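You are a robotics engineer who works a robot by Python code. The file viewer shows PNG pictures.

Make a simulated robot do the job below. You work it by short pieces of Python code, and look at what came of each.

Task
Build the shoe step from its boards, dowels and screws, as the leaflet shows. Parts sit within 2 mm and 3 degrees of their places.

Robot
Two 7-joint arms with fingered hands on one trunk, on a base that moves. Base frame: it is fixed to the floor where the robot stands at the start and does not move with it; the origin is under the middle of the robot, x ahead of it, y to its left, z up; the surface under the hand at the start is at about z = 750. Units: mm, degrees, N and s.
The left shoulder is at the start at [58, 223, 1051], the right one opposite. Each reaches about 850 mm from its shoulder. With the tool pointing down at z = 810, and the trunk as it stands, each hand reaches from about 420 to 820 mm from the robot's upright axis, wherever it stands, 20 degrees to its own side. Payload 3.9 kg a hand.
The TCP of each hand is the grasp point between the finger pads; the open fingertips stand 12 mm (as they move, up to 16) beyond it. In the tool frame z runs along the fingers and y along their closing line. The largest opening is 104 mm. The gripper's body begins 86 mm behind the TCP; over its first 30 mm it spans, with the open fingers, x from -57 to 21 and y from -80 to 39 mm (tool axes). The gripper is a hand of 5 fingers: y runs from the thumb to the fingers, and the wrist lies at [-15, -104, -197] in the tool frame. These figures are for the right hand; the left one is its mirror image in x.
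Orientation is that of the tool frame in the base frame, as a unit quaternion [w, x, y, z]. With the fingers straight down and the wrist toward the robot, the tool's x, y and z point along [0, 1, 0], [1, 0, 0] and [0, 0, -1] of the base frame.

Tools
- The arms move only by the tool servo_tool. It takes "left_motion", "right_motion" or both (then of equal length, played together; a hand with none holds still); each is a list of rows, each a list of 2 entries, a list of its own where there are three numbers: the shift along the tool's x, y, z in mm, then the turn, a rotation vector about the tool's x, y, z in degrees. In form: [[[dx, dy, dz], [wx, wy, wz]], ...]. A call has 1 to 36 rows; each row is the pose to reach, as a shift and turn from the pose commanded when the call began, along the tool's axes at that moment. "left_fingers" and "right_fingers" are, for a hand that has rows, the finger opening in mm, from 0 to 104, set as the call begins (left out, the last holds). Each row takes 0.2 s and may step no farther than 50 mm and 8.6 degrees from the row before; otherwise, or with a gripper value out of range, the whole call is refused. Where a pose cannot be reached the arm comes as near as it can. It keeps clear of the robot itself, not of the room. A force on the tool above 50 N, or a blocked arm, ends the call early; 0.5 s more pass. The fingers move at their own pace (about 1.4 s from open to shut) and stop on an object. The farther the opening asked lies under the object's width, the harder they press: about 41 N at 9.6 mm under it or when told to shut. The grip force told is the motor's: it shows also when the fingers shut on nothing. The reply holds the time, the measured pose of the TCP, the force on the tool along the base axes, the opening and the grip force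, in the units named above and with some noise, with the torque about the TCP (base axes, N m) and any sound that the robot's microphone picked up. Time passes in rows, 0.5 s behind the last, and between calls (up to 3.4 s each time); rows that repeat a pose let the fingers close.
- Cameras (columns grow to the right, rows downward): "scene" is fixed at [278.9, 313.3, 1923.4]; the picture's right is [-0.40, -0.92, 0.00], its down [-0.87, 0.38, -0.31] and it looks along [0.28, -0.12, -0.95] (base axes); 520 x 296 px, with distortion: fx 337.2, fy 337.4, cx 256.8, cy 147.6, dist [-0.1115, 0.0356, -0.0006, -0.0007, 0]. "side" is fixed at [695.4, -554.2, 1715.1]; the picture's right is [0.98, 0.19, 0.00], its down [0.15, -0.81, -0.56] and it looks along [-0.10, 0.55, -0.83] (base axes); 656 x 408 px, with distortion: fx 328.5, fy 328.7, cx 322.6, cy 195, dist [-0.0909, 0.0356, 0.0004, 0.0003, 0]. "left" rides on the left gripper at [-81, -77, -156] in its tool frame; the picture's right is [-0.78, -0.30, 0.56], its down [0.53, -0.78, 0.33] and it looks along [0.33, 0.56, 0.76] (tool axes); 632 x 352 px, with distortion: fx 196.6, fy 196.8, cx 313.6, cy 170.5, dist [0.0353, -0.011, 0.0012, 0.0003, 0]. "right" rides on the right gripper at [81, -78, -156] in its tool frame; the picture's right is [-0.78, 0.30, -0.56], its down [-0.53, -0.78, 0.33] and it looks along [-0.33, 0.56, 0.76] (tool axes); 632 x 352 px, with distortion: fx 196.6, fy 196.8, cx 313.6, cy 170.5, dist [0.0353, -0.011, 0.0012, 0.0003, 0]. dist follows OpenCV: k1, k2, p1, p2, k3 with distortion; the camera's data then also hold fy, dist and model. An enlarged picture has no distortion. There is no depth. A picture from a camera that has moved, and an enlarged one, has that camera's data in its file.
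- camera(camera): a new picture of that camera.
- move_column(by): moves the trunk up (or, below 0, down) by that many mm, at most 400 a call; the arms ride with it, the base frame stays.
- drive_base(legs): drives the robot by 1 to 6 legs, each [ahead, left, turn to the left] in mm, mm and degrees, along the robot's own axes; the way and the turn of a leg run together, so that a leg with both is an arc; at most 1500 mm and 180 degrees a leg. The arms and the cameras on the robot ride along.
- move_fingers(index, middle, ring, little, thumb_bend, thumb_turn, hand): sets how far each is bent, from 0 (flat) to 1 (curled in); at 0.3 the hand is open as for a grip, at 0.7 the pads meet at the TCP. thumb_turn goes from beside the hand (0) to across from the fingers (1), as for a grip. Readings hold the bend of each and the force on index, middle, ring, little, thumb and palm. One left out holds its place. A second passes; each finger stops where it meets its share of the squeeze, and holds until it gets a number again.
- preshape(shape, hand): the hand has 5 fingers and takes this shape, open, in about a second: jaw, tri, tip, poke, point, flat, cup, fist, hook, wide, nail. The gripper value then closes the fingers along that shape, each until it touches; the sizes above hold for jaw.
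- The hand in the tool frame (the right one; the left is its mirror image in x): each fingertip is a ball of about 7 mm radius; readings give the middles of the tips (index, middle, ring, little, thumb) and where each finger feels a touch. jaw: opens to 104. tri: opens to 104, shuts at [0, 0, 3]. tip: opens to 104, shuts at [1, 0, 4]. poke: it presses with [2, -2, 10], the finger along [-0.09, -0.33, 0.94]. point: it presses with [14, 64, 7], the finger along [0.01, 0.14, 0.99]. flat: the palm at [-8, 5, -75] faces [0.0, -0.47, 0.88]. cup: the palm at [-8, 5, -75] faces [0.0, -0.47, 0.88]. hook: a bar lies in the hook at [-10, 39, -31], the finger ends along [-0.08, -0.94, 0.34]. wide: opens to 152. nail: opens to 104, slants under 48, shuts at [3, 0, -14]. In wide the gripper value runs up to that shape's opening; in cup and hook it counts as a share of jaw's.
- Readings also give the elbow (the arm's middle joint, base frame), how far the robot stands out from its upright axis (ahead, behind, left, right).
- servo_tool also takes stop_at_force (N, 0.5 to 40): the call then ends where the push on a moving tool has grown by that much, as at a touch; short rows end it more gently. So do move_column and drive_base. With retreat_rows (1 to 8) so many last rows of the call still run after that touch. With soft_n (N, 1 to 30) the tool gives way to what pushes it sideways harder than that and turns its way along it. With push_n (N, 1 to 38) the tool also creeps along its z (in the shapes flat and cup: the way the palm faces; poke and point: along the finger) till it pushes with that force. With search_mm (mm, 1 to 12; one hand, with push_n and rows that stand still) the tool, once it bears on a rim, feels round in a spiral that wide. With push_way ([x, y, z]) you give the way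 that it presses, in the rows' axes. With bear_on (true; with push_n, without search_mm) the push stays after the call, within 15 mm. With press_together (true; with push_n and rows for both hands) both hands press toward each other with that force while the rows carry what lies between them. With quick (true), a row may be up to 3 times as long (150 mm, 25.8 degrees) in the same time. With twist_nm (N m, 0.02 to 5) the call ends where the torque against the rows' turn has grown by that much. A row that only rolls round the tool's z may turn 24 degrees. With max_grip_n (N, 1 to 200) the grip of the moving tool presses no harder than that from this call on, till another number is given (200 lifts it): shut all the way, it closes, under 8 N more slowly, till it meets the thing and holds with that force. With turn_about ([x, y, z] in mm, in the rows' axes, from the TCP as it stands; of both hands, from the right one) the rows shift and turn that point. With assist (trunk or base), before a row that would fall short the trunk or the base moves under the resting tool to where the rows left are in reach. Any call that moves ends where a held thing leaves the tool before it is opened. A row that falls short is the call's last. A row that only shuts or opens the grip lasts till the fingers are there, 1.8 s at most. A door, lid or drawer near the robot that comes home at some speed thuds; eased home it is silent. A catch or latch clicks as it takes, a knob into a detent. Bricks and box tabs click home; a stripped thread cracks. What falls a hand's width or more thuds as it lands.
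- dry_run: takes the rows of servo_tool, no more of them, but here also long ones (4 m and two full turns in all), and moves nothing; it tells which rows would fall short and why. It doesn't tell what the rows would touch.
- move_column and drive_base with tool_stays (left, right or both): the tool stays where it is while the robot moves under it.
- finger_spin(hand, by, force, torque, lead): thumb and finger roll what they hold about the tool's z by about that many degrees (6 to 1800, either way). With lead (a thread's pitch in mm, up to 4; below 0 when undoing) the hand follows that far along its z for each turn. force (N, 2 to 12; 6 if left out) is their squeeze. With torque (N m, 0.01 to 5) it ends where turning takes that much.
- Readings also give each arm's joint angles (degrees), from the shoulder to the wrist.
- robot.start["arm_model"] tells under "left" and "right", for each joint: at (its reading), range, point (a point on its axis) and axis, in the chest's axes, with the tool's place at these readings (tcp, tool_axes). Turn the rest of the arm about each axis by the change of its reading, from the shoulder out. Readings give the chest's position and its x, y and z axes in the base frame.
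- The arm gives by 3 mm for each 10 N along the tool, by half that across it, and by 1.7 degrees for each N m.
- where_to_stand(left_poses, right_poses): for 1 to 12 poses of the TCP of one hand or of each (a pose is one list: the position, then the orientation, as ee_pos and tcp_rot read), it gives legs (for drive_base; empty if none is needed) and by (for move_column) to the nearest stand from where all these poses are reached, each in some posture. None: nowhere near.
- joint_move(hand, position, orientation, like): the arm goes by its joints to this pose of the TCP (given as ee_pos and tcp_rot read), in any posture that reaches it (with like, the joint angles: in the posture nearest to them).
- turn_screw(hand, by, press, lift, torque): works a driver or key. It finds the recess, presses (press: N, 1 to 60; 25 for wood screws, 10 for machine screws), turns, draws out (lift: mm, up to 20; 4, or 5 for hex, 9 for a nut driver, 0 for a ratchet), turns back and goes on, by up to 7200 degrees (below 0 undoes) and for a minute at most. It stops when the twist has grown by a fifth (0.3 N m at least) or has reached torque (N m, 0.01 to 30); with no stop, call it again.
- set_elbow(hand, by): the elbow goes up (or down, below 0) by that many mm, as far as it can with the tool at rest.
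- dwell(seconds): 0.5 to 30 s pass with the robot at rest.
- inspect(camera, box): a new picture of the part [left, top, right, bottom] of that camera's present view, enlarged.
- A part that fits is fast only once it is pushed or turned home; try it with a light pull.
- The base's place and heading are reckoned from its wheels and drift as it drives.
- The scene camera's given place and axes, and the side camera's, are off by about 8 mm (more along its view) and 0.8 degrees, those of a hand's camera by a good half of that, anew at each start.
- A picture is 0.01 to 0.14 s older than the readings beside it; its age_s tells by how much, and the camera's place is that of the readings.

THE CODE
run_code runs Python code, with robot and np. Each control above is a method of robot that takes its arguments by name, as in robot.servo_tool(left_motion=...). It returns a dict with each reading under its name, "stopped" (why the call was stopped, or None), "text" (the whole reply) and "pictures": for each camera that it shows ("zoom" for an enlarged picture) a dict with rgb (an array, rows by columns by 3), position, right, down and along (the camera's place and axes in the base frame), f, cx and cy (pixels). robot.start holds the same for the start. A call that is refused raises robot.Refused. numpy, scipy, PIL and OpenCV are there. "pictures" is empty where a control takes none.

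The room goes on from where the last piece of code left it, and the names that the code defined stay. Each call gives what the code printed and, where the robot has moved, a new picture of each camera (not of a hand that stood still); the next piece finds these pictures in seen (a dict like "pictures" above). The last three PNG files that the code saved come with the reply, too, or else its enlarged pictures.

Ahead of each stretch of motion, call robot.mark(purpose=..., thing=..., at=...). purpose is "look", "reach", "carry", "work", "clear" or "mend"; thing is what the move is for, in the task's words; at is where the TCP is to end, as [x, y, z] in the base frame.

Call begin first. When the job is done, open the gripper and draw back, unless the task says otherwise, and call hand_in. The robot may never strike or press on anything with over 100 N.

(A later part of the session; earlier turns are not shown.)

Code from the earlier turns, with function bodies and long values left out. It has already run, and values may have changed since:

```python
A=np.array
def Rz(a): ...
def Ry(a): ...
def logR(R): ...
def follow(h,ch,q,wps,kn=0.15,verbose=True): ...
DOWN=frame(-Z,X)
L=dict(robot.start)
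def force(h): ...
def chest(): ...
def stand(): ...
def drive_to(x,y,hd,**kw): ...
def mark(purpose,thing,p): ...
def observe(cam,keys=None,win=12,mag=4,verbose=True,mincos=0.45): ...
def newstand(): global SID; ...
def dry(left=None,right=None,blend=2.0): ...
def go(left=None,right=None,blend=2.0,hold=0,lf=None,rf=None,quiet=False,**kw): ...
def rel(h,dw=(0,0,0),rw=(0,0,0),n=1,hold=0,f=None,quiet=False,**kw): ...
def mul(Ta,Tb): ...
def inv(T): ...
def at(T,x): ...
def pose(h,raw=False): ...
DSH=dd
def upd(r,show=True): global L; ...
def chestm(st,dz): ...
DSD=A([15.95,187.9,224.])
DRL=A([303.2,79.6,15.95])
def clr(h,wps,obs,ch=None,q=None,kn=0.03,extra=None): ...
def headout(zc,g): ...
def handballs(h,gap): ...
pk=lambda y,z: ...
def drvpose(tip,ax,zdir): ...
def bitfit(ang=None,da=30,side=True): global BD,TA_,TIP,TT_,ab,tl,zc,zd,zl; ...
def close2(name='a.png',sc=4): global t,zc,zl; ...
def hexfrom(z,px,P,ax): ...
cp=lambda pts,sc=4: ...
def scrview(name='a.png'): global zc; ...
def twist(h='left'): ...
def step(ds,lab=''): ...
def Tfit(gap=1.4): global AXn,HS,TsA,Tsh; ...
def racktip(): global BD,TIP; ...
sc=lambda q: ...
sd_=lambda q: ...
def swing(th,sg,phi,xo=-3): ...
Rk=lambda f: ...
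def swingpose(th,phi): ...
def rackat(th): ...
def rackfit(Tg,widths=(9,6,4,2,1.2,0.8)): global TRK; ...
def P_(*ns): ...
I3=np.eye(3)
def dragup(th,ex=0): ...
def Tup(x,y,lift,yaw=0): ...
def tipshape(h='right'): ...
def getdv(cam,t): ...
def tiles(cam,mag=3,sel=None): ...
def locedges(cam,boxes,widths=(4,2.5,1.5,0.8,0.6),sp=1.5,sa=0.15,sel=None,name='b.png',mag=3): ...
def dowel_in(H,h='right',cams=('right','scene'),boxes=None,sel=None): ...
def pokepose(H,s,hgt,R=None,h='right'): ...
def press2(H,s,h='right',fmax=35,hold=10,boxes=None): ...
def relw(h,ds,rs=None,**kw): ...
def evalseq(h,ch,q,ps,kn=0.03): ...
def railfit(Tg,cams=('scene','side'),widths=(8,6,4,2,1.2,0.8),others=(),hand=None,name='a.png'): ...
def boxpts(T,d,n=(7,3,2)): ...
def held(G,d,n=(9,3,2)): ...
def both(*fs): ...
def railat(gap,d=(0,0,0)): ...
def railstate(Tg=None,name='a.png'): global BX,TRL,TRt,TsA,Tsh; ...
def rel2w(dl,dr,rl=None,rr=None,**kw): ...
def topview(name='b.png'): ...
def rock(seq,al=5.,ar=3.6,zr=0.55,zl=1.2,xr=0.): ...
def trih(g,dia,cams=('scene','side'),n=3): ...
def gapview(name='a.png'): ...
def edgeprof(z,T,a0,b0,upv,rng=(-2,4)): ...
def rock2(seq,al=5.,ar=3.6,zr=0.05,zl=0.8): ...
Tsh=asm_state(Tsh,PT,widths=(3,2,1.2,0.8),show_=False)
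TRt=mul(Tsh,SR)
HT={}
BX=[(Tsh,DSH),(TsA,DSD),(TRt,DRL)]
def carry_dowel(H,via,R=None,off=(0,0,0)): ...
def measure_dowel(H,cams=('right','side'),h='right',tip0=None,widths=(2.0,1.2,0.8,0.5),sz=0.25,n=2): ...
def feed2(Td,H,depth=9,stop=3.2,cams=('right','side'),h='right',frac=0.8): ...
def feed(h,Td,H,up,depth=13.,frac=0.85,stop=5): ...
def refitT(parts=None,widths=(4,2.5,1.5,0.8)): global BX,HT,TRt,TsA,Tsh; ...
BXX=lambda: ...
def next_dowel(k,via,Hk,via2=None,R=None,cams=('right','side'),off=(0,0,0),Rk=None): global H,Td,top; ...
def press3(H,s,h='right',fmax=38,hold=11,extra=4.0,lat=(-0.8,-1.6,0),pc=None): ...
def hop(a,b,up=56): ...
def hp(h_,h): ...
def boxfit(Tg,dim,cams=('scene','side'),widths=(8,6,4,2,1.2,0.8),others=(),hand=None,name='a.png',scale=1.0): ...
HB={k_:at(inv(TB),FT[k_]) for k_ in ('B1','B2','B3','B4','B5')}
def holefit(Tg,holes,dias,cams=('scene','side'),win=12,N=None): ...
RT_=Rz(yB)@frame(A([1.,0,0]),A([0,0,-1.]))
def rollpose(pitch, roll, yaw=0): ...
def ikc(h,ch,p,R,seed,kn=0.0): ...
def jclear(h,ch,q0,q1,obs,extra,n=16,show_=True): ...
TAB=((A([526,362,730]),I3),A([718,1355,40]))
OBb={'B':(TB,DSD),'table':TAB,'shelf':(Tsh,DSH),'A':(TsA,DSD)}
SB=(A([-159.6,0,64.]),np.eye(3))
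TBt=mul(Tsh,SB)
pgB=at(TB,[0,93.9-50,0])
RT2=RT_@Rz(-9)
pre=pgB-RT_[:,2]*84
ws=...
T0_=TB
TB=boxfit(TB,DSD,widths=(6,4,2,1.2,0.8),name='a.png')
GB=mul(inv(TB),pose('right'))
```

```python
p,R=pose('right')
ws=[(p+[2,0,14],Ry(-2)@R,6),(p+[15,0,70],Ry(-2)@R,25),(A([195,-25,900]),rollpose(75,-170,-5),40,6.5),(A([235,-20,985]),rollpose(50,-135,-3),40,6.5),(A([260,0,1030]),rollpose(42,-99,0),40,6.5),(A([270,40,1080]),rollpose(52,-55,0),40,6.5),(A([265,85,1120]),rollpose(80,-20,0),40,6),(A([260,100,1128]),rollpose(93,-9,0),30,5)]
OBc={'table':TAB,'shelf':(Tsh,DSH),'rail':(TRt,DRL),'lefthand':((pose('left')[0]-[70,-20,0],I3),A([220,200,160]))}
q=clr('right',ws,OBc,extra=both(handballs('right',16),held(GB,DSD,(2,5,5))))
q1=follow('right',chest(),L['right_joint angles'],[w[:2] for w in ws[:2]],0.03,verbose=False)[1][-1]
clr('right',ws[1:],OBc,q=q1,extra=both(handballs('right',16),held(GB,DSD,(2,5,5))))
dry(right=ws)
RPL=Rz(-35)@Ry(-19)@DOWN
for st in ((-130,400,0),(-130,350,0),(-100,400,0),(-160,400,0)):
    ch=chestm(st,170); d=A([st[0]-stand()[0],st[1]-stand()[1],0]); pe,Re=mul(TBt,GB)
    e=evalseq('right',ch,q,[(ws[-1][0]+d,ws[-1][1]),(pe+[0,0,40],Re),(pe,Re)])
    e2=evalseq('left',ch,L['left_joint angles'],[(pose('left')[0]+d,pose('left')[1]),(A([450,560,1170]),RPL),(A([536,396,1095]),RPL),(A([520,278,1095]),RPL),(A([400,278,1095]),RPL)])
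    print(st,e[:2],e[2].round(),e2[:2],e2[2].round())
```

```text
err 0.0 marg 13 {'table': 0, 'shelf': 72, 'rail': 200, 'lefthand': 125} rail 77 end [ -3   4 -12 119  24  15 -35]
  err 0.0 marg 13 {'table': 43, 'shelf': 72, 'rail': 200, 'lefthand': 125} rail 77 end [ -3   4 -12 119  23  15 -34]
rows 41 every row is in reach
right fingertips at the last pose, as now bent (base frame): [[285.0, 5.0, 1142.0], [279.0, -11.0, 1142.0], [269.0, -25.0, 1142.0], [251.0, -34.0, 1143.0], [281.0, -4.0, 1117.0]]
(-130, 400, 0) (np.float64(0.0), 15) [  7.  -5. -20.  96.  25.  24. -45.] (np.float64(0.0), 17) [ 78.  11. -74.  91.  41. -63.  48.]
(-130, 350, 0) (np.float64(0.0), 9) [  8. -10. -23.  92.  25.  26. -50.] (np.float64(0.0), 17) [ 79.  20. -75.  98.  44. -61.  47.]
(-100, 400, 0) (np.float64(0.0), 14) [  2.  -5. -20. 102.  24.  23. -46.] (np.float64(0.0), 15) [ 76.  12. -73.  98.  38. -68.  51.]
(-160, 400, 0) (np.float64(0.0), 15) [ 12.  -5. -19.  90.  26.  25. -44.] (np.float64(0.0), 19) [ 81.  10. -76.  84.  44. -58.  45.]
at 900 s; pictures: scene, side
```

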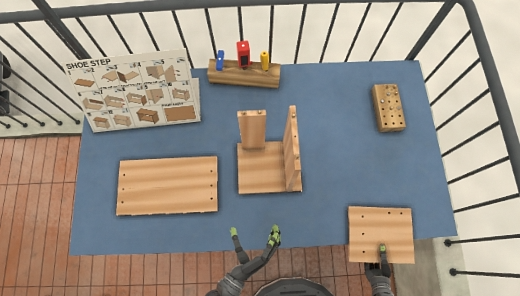

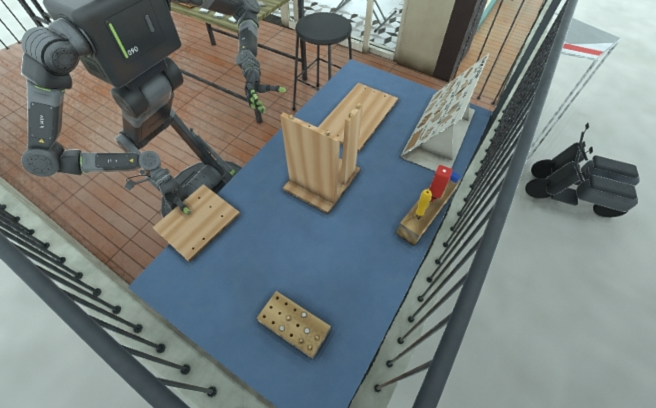

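```python
mark('carry','right side',mul(TBt,GB)[0])
r=go(right=[(p+[0,0,14],Ry(-2)@R,6),(p+[1,0,34],Ry(-2)@R,14),(p+[12,0,72],Ry(-2)@R,25)])
TB=boxfit(mul(pose('right'),inv(GB)),DSD,widths=(14,10,6,4,2,1.2,0.8))
g=mul(inv(TB),pose('right')); print('grip',g[0].round(1),logR(g[1]@GB[1].T).round(1)); print(TB[1].round(3))
```

```text
t=902.0 stopped=None | right joints allow a turn about the tool's z of: [280.0, -110.0] | stops so far: 1, the hardest at 52 N
  R [164.4 -25.8 832. ] z [ 0.99 -0.11  0.03] y [ 0.01 -0.16 -0.99] F [ 0.1  0.4 -3.9] M [ 0.04  0.2  -0.02] gap 6.7 grip 40.7 q [  -7   45  -43  120  -30  -64 -109]
asm [206.54 -29.9  829.19] sd [0.02 0.01 0.03 0.02 0.01 0.01] [('scene', 253, 224), ('side', 264, 227)]
grip [ 1.7 42.4 -0.3] [-0.8  3.   3.3]
[[ 0.02 -0.99 -0.09]
 [-0.06  0.09 -0.99]
 [ 1.    0.03 -0.06]]
at 904 s; pictures: scene, right, side, a.png
```

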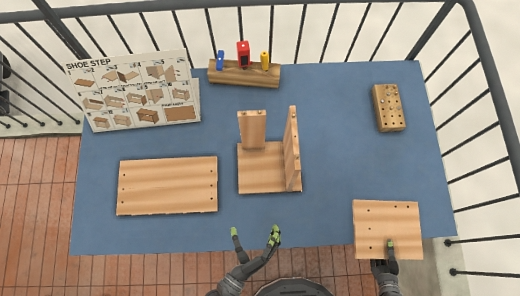

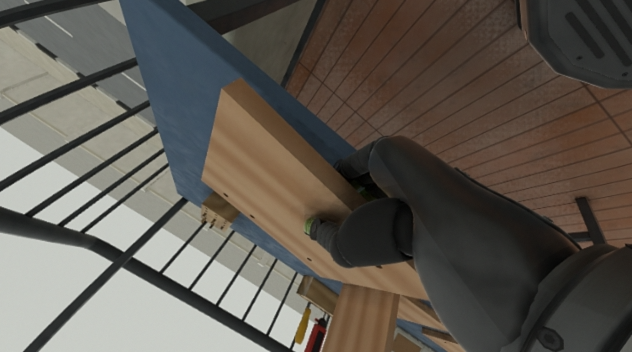

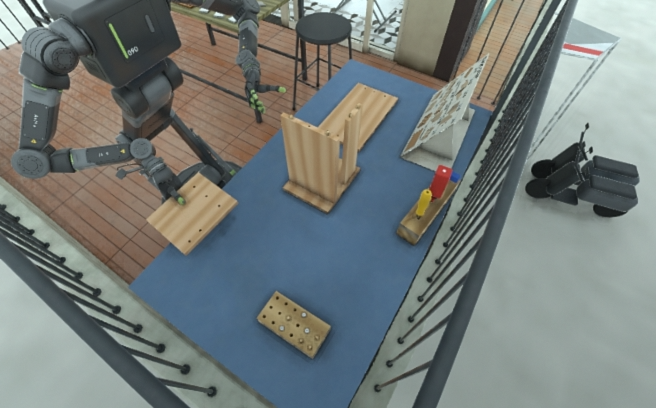

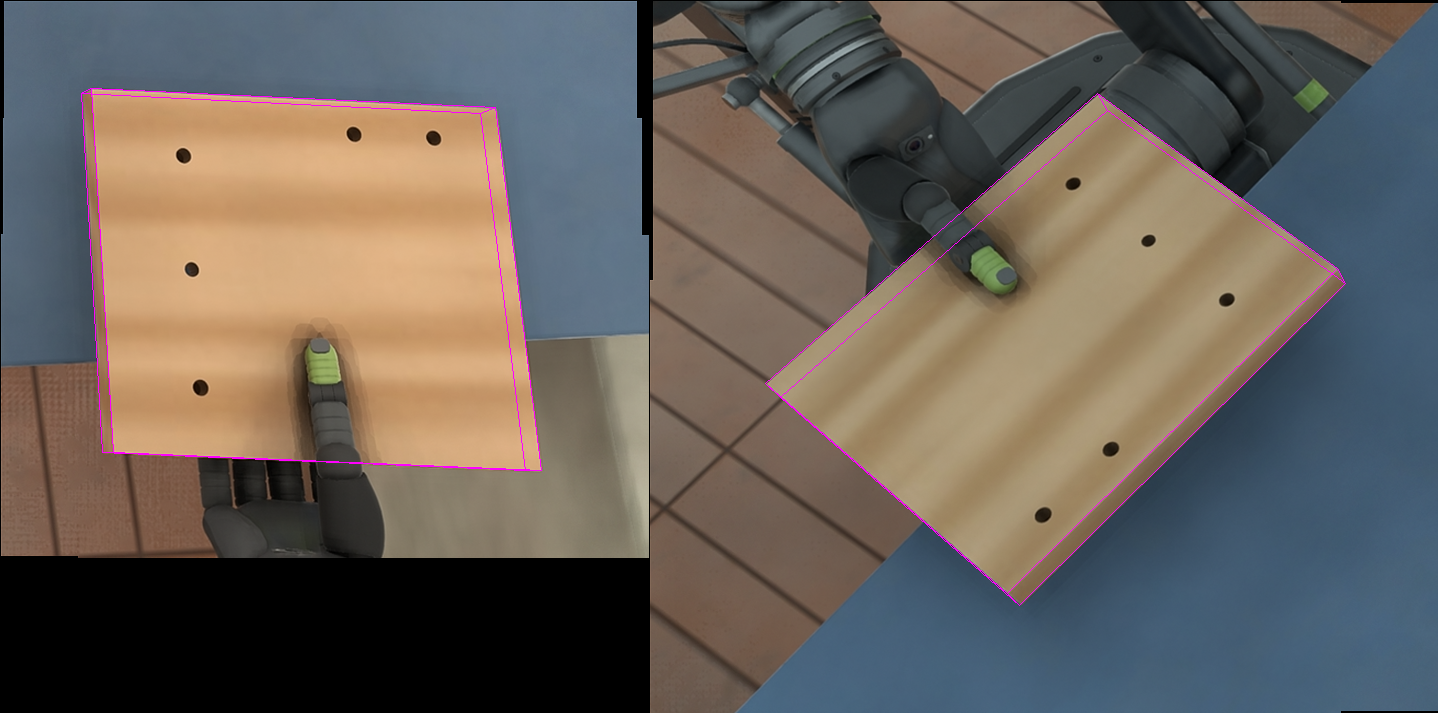

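```python
GB=g
ws=ws[2:-1]+[(A([255,95,1132]),rollpose(94,-12,0),30,5)]
r=go(right=ws,hold=1)
TB=boxfit(mul(pose('right'),inv(GB)),DSD,widths=(20,14,10,6,4,2,1.2,0.8))
g=mul(inv(TB),pose('right')); print('grip',g[0].round(1),logR(g[1]@GB[1].T).round(1)); print(TB[1].round(3))
```

```text
t=914.1 stopped=None | right joints allow a turn about the tool's z of: [30.0, -250.0] | stops so far: 1, the hardest at 52 N
  R [ 254.7   95.3 1130.7] z [1.   0.   0.07] y [-0.07  0.2   0.98] F [-0.2  0.9 -4.1] M [0.02 0.2  0.  ] gap 6.1 grip 41.3 q [ -3  10 -14 121  34  17 -45]
asm [ 296.62   97.4  1132.69] sd [0.02 0.02 0.03 0.02 0.02 0.01] [('scene', 240, 230), ('side', 305, 180)]
grip [ 2.5 41.9  0.9] [ 4.7 -2.4 -7.8]
[[-0.01 -1.   -0.07]
 [-0.03 -0.07  1.  ]
 [-1.    0.01 -0.03]]
at 916 s; pictures: scene, right, side, a.png
```

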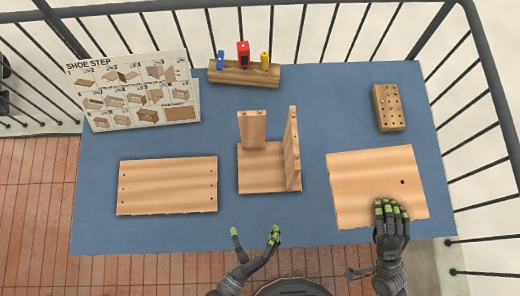

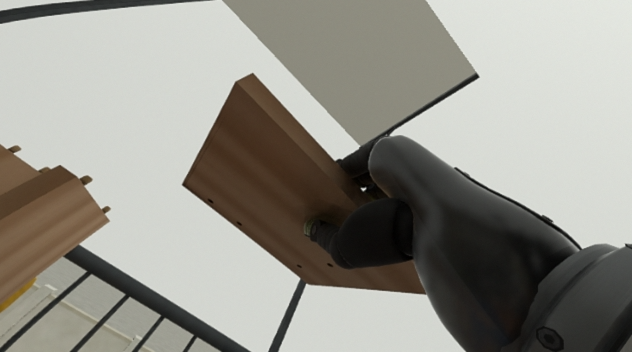

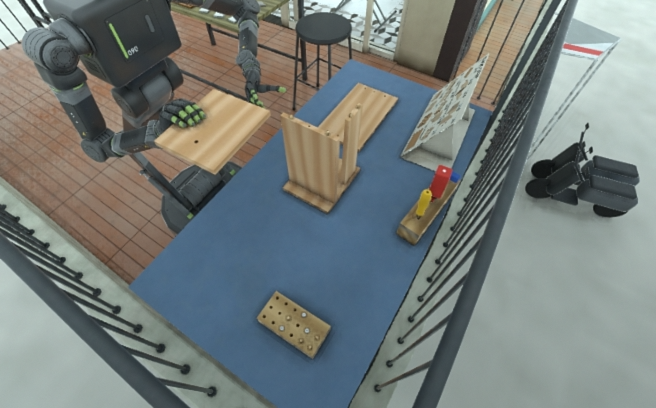

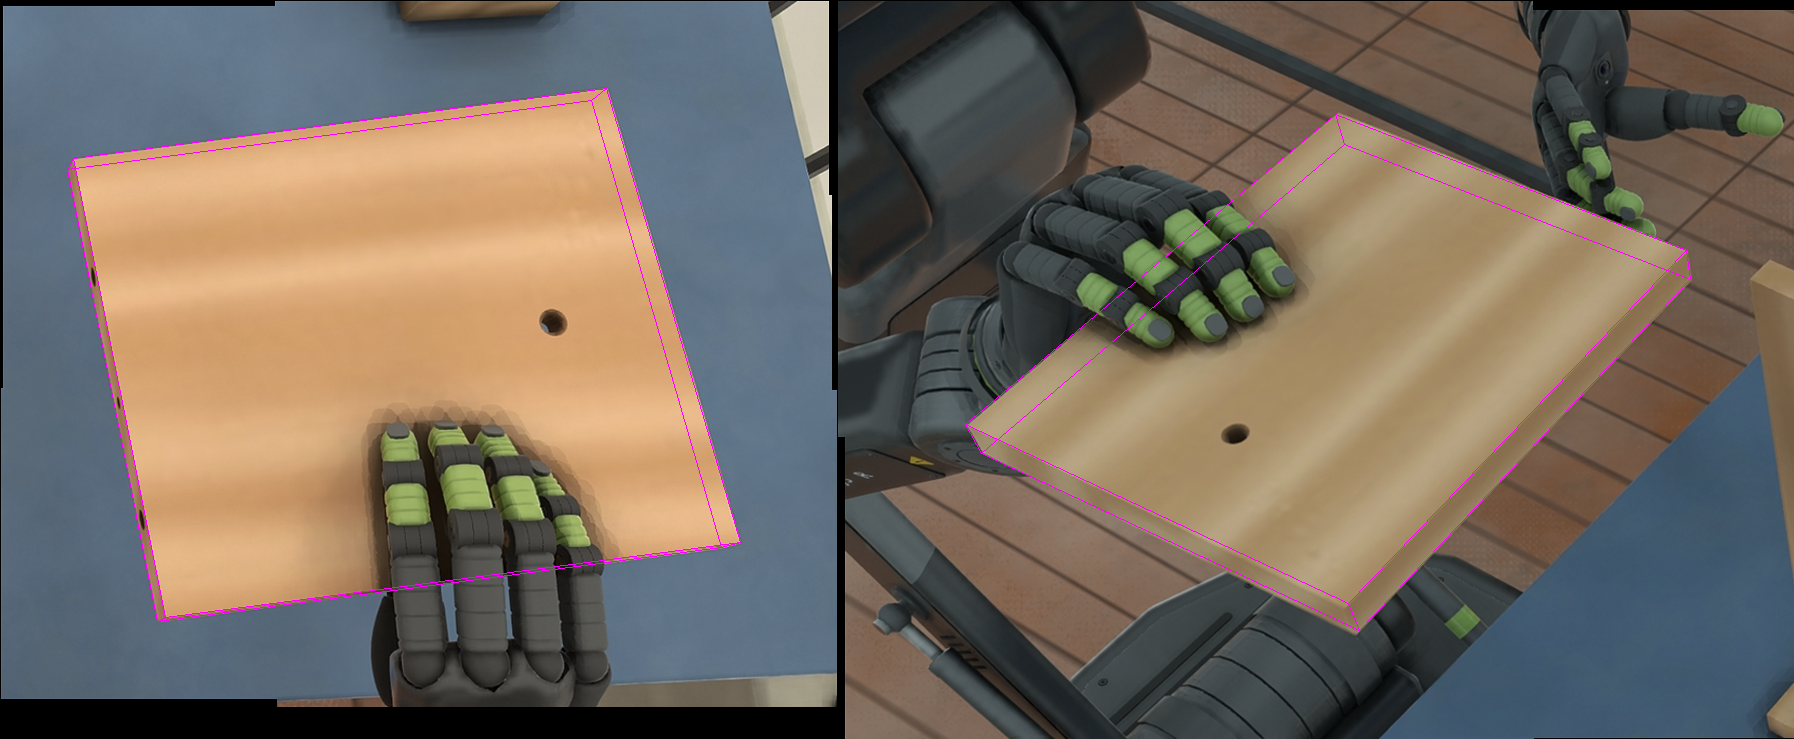

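```python
GB=g
r=drive_to(-130,440,0); newstand()
refitT(); TBt=mul(Tsh,SB)
observe('left',win=16,mincos=0.25); observe('right',win=16,mincos=0.25)
locedges('right',BX,widths=(8,5,3,1.5,0.8),sp=3,sa=0.3); print(pose('right')[0]-pose('right',True)[0])
locedges('left',BX,name=None,widths=(8,5,3,1.5,0.8),sp=3,sa=0.3); print(pose('left')[0]-pose('left',True)[0])
TB=boxfit(mul(pose('right'),inv(GB)),DSD,widths=(10,6,4,2,1.2,0.8),others=BX,hand='right')
g=mul(inv(TB),pose('right')); print('grip',g[0].round(1),logR(g[1]@GB[1].T).round(1))
```

```text
t=919.8 stopped=None | stops so far: 1, the hardest at 52 N
  L [314.6 600.2 970.3] z [ 1.   -0.01 -0.  ] y [-0.01 -1.   -0.03] F [0.6 0.2 0.7] M [-0.01  0.01 -0.01] gap 95.5 grip 0.1 q [  9  58 -47 122 -73 -17  26]
  R [ 343.5  291.7 1133.3] z [1.   0.   0.07] y [-0.07  0.2   0.98] F [ 0.3  0.  -4. ] M [-0.02  0.19  0.03] gap 6.0 grip 41.0 q [ -2  10 -14 121  34  17 -45]
stand [-129.79  443.48   -0.23]
asm [459.67 278.51 918.05] sd [0.02 0.02 0.04 0.01 0.01 0.01] [('scene', 302, 170), ('side', 485, 364)]
  T moved [-0.    0.01 -0.05] [-0.01  0.   -0.01]
    T4 [-1.53  0.07  0.  ] d7.6 e0.05;    T5 [-1.13  0.    0.  ] d7.0 e0.04;    T6 [-0.77 -0.07  0.  ] d7.7 e0.02;

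asm [ 203.04  361.12 1037.32] sd [0.12 0.17 0.12 0.02 0.02 0.03] [('right', 0, 0), ('right', 0, 0), ('right', 0, 0), ('right', 17, 17), ('right', 0, 0), ('right', 0, 0), ('right', 101, 84), ('right', 85, 82), ('right', 0, 0)]
  dv [ 1.52  1.15  0.8  -0.05 -0.03  0.12]
[ 0.25 -1.99  0.25]
asm [160.45 680.48 889.55] sd [0.1  0.09 0.11 0.01 0.01 0.01] [('left', 0, 0), ('left', 346, 258), ('left', 178, 168), ('left', 0, 0), ('left', 361, 278), ('left', 0, 0), ('left', 0, 0), ('left', 0, 0), ('left', 0, 0)]
  dv [-1.58  0.94 -0.49 -0.01  0.09  0.03]
[-0.77  0.62  1.38]
asm [ 387.26  291.71 1132.99] sd [0.02 0.02 0.02 0.01 0.01 0.02] [('scene', 235, 74), ('side', 306, 278), ('right', 0, 0), ('right', 28, 7), ('right', 0, 0), ('right', 40, 23), ('right', 54, 34), ('right', 0, 0), ('right', 0, 0), ('right', 75, 74), ('right', 1, 1)]
grip [ 0.  43.6  0.1] [-1.1  3.  -0.3]
at 930 s; pictures: scene, right, left, side, b.png, a.png
```

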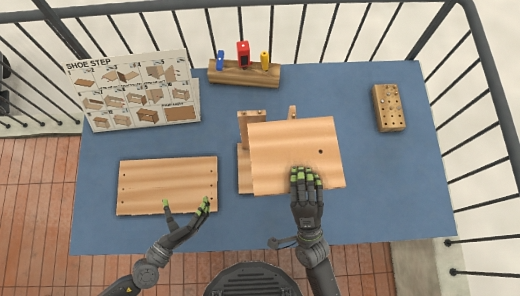

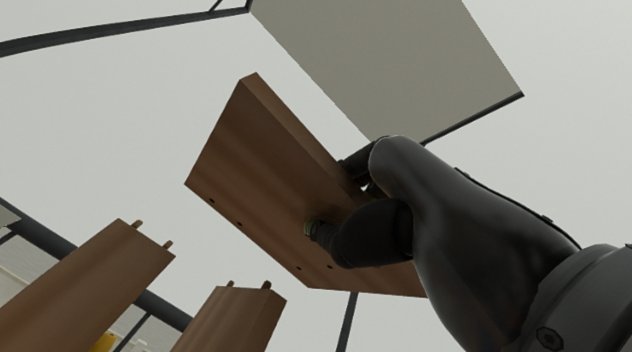

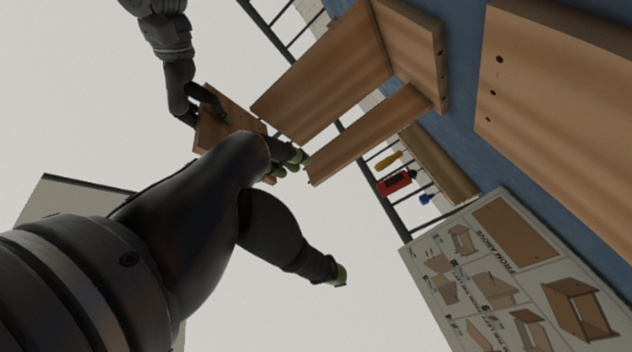

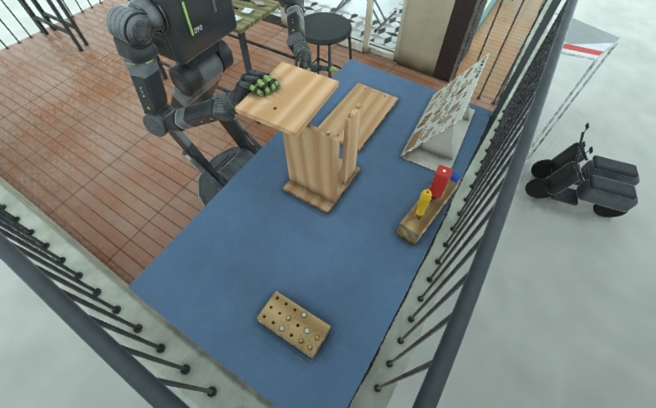

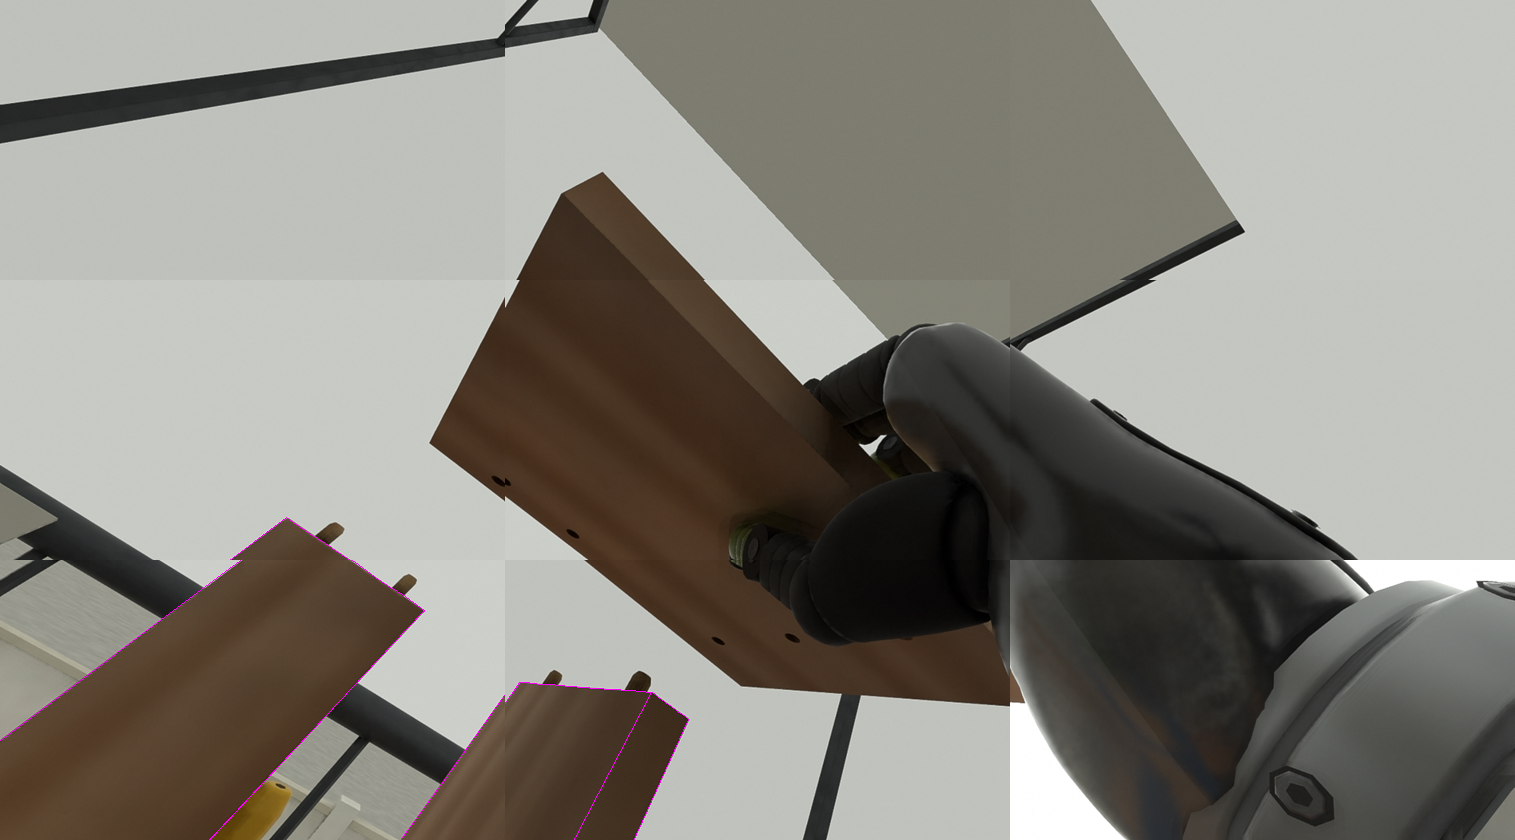

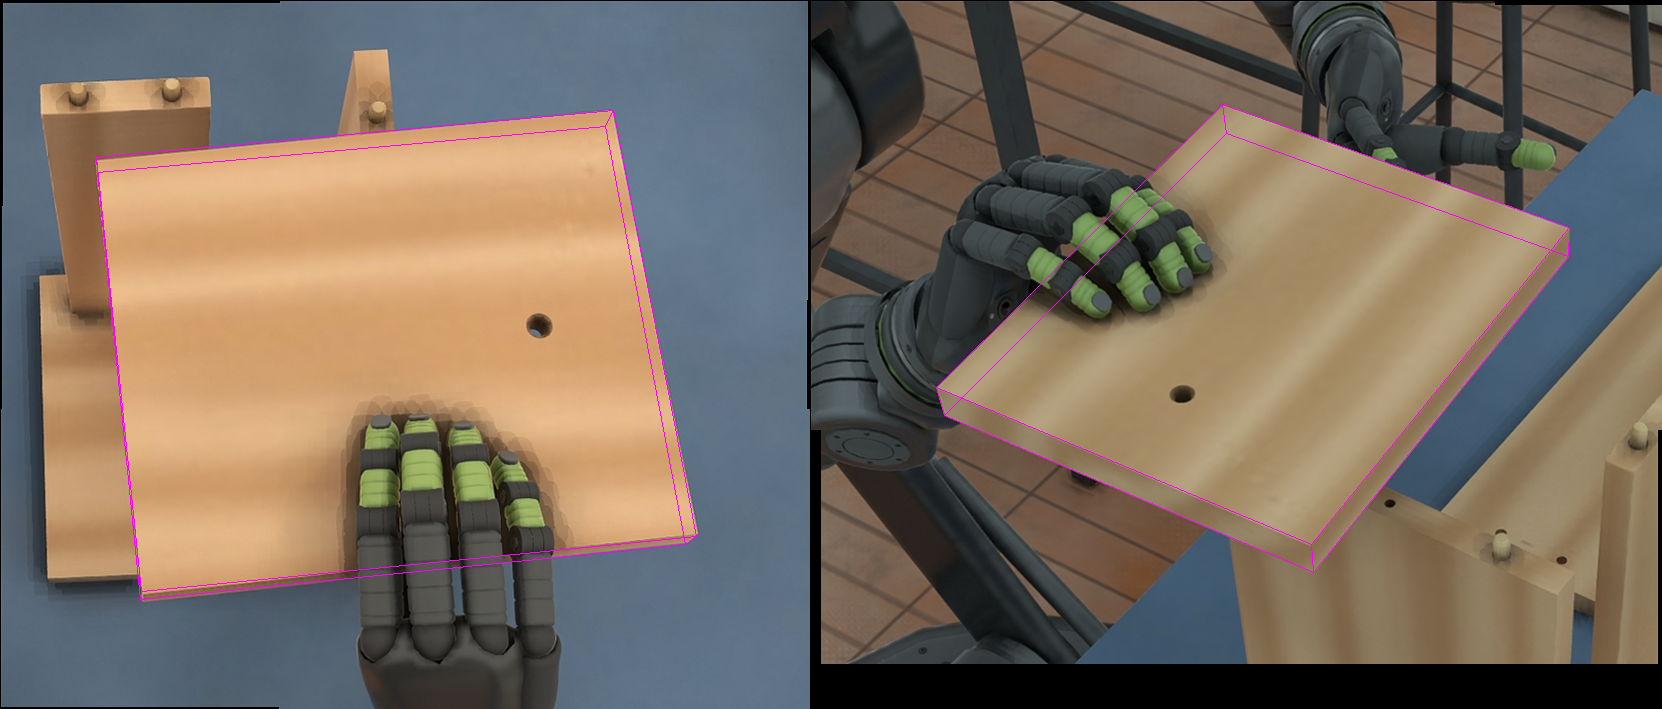

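```python
P_('go','rel','relw','rel2w','rowsw','pose','force','mark','boxfit','refitT','locedges','holefit','trih','findcirc','look','avg','brief','dry','clr')
print(pose('right'),pose('left'))
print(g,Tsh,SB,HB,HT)
```

```text
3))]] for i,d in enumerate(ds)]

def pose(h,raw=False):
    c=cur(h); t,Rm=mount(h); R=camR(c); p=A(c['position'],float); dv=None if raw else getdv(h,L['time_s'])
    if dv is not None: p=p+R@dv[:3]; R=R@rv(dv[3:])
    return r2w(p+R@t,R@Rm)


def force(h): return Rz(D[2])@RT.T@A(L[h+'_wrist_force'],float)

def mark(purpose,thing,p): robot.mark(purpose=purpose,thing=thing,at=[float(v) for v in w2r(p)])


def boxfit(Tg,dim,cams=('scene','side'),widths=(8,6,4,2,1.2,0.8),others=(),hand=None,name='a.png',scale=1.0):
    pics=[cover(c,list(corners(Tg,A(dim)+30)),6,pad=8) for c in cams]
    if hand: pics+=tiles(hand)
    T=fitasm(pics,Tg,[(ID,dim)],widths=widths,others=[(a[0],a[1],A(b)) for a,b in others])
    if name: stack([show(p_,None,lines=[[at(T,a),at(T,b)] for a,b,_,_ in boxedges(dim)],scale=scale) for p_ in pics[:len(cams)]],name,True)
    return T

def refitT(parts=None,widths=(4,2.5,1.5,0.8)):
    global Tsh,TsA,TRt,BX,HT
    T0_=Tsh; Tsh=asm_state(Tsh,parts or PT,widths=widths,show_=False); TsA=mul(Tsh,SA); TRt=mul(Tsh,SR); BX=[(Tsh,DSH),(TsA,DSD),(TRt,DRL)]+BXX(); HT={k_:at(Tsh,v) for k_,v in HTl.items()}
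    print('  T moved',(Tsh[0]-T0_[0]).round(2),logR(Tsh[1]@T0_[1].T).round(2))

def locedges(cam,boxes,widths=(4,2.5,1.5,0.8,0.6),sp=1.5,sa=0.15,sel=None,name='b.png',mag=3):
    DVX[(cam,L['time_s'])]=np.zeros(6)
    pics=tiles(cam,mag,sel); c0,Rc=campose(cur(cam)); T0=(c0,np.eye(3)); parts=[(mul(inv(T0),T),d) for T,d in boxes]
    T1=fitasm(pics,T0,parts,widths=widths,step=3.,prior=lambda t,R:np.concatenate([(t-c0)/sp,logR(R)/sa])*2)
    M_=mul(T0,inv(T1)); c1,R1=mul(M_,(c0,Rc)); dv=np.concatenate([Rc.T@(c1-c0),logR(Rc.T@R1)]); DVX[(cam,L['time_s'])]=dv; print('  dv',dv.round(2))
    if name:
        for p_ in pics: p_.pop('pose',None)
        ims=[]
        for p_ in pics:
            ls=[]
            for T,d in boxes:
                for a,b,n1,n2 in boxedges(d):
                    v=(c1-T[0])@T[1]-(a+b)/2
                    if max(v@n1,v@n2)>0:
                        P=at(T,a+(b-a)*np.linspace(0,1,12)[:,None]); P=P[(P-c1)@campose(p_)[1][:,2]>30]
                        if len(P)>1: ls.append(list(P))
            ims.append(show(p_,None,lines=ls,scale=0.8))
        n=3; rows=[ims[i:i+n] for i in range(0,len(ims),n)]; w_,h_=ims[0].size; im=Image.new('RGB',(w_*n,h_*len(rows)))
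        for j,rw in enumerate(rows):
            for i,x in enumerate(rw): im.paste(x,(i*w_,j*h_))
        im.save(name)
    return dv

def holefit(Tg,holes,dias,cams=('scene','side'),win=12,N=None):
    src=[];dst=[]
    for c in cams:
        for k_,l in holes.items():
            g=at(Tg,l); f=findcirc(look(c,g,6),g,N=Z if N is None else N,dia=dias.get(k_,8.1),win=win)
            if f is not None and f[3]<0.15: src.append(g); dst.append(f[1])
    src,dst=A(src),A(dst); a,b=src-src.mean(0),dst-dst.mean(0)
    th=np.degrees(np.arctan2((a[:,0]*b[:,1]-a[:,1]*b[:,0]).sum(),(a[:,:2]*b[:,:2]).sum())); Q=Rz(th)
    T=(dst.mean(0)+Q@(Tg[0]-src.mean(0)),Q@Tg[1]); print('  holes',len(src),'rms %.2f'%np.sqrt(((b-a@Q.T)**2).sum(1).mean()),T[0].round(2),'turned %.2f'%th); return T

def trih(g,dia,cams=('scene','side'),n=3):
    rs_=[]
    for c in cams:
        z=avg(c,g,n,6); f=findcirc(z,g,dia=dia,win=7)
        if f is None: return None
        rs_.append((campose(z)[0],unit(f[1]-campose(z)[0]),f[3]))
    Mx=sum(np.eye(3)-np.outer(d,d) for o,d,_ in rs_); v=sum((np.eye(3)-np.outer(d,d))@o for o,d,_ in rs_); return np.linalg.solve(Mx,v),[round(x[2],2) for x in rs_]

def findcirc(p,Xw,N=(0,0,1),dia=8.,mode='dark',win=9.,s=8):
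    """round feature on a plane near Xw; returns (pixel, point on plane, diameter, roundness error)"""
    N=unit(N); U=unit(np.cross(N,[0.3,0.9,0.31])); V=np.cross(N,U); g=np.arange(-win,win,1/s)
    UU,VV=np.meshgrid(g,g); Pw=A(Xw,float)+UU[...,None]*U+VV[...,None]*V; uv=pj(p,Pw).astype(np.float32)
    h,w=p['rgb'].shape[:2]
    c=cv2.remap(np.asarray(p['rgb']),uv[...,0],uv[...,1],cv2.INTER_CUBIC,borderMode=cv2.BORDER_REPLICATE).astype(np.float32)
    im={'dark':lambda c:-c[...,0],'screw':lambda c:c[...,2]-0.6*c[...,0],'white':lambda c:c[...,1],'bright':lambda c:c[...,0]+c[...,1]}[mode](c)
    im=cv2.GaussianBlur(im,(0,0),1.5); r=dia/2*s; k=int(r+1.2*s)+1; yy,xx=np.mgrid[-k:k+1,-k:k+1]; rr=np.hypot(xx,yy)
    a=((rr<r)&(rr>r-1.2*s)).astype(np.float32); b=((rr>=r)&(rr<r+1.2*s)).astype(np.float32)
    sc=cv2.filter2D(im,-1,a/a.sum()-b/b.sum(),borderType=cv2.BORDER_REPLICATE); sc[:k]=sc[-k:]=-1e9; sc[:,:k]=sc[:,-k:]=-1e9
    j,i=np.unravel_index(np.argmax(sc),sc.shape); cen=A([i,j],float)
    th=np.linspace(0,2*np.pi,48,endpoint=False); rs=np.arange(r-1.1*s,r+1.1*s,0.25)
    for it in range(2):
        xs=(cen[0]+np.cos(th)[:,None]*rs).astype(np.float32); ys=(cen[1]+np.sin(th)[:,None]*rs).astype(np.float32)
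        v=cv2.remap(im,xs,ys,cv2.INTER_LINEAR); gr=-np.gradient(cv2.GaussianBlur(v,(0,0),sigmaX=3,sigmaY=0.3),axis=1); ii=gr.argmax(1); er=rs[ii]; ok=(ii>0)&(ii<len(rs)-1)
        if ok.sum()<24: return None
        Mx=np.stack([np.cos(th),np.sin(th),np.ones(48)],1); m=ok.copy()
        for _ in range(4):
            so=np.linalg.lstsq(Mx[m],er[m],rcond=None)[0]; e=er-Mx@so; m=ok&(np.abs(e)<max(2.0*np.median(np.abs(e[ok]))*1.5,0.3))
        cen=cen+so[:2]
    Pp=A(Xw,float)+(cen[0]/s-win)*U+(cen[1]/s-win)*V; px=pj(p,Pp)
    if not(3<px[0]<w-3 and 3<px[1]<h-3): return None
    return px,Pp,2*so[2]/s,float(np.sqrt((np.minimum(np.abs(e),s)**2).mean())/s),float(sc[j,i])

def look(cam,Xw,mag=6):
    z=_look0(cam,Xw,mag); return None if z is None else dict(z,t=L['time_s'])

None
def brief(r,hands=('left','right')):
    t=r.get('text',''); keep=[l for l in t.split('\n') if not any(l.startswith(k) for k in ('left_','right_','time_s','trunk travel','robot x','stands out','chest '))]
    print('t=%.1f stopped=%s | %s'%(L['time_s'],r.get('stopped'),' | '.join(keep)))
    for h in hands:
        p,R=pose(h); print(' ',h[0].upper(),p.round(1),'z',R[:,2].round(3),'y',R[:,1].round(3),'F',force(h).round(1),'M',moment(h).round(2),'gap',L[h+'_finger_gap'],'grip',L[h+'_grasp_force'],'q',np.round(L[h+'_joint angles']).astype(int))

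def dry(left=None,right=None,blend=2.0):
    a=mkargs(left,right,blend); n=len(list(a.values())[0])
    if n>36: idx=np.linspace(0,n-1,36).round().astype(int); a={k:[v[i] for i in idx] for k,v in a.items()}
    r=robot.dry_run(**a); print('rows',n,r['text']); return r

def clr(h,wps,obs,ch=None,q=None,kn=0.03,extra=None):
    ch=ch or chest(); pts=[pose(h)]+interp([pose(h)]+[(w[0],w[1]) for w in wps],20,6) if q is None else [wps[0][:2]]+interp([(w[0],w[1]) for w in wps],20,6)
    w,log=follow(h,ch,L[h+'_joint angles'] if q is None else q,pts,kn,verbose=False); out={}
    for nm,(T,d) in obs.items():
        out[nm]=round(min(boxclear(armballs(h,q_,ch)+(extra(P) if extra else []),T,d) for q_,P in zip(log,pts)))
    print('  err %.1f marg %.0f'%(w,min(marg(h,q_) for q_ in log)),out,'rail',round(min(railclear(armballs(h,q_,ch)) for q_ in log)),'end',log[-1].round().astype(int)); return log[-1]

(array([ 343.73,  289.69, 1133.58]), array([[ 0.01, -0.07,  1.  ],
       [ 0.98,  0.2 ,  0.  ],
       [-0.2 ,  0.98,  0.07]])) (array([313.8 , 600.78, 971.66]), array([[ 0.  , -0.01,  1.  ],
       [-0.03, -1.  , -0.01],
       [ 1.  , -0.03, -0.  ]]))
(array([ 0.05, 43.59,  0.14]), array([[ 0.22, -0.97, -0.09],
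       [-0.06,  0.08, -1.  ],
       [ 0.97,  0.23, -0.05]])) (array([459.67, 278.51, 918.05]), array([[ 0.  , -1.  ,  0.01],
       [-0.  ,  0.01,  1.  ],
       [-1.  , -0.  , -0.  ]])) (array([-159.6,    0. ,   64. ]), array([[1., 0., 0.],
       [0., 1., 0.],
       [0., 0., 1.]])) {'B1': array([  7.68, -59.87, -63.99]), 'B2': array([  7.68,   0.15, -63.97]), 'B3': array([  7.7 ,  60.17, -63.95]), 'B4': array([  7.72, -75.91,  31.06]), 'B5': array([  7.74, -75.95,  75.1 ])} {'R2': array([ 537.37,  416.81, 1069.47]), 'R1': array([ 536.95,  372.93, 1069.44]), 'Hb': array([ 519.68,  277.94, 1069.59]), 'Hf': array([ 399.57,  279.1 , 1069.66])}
at 930 s; pictures: none, as the robot has not moved
```

```python
P_('go','rel','relw','rel2w','rowsw','mkargs','interp','evalseq','asm_state','tiles','cover','avg','show','stack','tiny','held','both')
```

```text
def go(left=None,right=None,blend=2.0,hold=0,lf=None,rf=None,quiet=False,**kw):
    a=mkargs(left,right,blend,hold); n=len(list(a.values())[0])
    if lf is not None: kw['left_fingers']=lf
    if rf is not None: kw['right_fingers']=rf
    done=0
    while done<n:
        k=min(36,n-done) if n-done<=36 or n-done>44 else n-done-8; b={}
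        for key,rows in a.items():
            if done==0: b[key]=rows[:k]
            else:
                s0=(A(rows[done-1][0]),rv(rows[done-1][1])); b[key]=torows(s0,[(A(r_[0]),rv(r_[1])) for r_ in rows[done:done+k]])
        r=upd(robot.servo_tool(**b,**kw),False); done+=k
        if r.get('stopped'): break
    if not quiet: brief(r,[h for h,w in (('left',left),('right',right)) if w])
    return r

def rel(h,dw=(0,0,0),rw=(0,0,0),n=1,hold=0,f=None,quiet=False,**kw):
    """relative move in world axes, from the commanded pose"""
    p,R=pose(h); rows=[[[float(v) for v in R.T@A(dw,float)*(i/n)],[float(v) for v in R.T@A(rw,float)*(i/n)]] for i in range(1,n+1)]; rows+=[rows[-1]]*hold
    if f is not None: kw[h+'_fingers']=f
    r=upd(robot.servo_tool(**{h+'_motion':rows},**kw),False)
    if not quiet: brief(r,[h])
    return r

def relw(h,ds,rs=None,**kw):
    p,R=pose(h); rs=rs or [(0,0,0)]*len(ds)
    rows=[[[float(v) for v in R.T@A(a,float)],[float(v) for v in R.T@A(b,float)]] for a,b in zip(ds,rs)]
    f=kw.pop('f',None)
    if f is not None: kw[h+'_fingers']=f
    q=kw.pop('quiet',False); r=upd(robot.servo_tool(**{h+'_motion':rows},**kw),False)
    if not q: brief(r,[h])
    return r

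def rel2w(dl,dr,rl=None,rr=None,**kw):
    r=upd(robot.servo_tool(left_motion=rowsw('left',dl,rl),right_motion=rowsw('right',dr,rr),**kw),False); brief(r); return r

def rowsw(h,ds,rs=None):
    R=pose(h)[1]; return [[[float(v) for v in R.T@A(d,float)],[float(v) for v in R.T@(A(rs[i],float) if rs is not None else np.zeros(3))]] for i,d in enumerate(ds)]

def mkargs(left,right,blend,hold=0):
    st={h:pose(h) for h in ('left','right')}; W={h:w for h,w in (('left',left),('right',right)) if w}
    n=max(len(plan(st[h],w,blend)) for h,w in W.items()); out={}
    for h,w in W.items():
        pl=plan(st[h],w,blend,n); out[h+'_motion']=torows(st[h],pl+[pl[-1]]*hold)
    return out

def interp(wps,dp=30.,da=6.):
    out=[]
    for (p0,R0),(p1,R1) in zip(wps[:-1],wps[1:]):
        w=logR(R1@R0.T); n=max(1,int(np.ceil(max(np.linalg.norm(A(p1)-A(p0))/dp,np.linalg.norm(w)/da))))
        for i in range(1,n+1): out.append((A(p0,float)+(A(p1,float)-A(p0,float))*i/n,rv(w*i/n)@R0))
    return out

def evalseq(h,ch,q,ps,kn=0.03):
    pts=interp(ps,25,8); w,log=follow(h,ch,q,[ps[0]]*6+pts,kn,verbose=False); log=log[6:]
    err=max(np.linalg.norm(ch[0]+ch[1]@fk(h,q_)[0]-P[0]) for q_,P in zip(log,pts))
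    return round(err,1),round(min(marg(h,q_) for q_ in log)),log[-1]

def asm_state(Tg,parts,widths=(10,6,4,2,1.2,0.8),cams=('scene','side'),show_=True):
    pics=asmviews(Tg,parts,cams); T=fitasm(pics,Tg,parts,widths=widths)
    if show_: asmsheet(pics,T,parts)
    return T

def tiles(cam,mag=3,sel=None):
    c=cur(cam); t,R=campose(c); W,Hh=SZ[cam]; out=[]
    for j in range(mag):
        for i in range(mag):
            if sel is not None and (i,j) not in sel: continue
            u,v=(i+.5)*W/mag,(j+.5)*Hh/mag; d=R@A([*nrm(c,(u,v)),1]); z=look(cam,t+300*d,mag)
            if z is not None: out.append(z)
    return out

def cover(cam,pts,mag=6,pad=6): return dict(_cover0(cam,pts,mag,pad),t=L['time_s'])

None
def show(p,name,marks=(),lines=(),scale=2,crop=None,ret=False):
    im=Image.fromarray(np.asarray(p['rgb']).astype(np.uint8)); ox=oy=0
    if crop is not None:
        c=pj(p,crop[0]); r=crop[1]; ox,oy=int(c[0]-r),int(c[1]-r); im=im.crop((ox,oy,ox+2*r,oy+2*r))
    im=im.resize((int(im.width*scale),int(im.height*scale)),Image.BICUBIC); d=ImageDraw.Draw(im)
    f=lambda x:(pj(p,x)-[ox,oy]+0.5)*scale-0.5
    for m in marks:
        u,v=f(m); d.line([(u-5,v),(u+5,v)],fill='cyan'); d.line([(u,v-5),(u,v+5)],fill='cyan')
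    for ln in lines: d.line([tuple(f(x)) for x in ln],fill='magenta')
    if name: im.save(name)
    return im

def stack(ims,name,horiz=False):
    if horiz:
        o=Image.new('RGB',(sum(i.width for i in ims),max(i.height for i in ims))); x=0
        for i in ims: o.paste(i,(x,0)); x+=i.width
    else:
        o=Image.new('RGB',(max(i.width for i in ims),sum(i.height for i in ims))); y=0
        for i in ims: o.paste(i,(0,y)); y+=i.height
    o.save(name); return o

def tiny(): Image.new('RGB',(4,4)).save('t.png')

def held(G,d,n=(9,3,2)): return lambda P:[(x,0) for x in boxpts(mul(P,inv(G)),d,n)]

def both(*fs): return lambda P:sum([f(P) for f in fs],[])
at 930 s; pictures: none, as the robot has not moved
```

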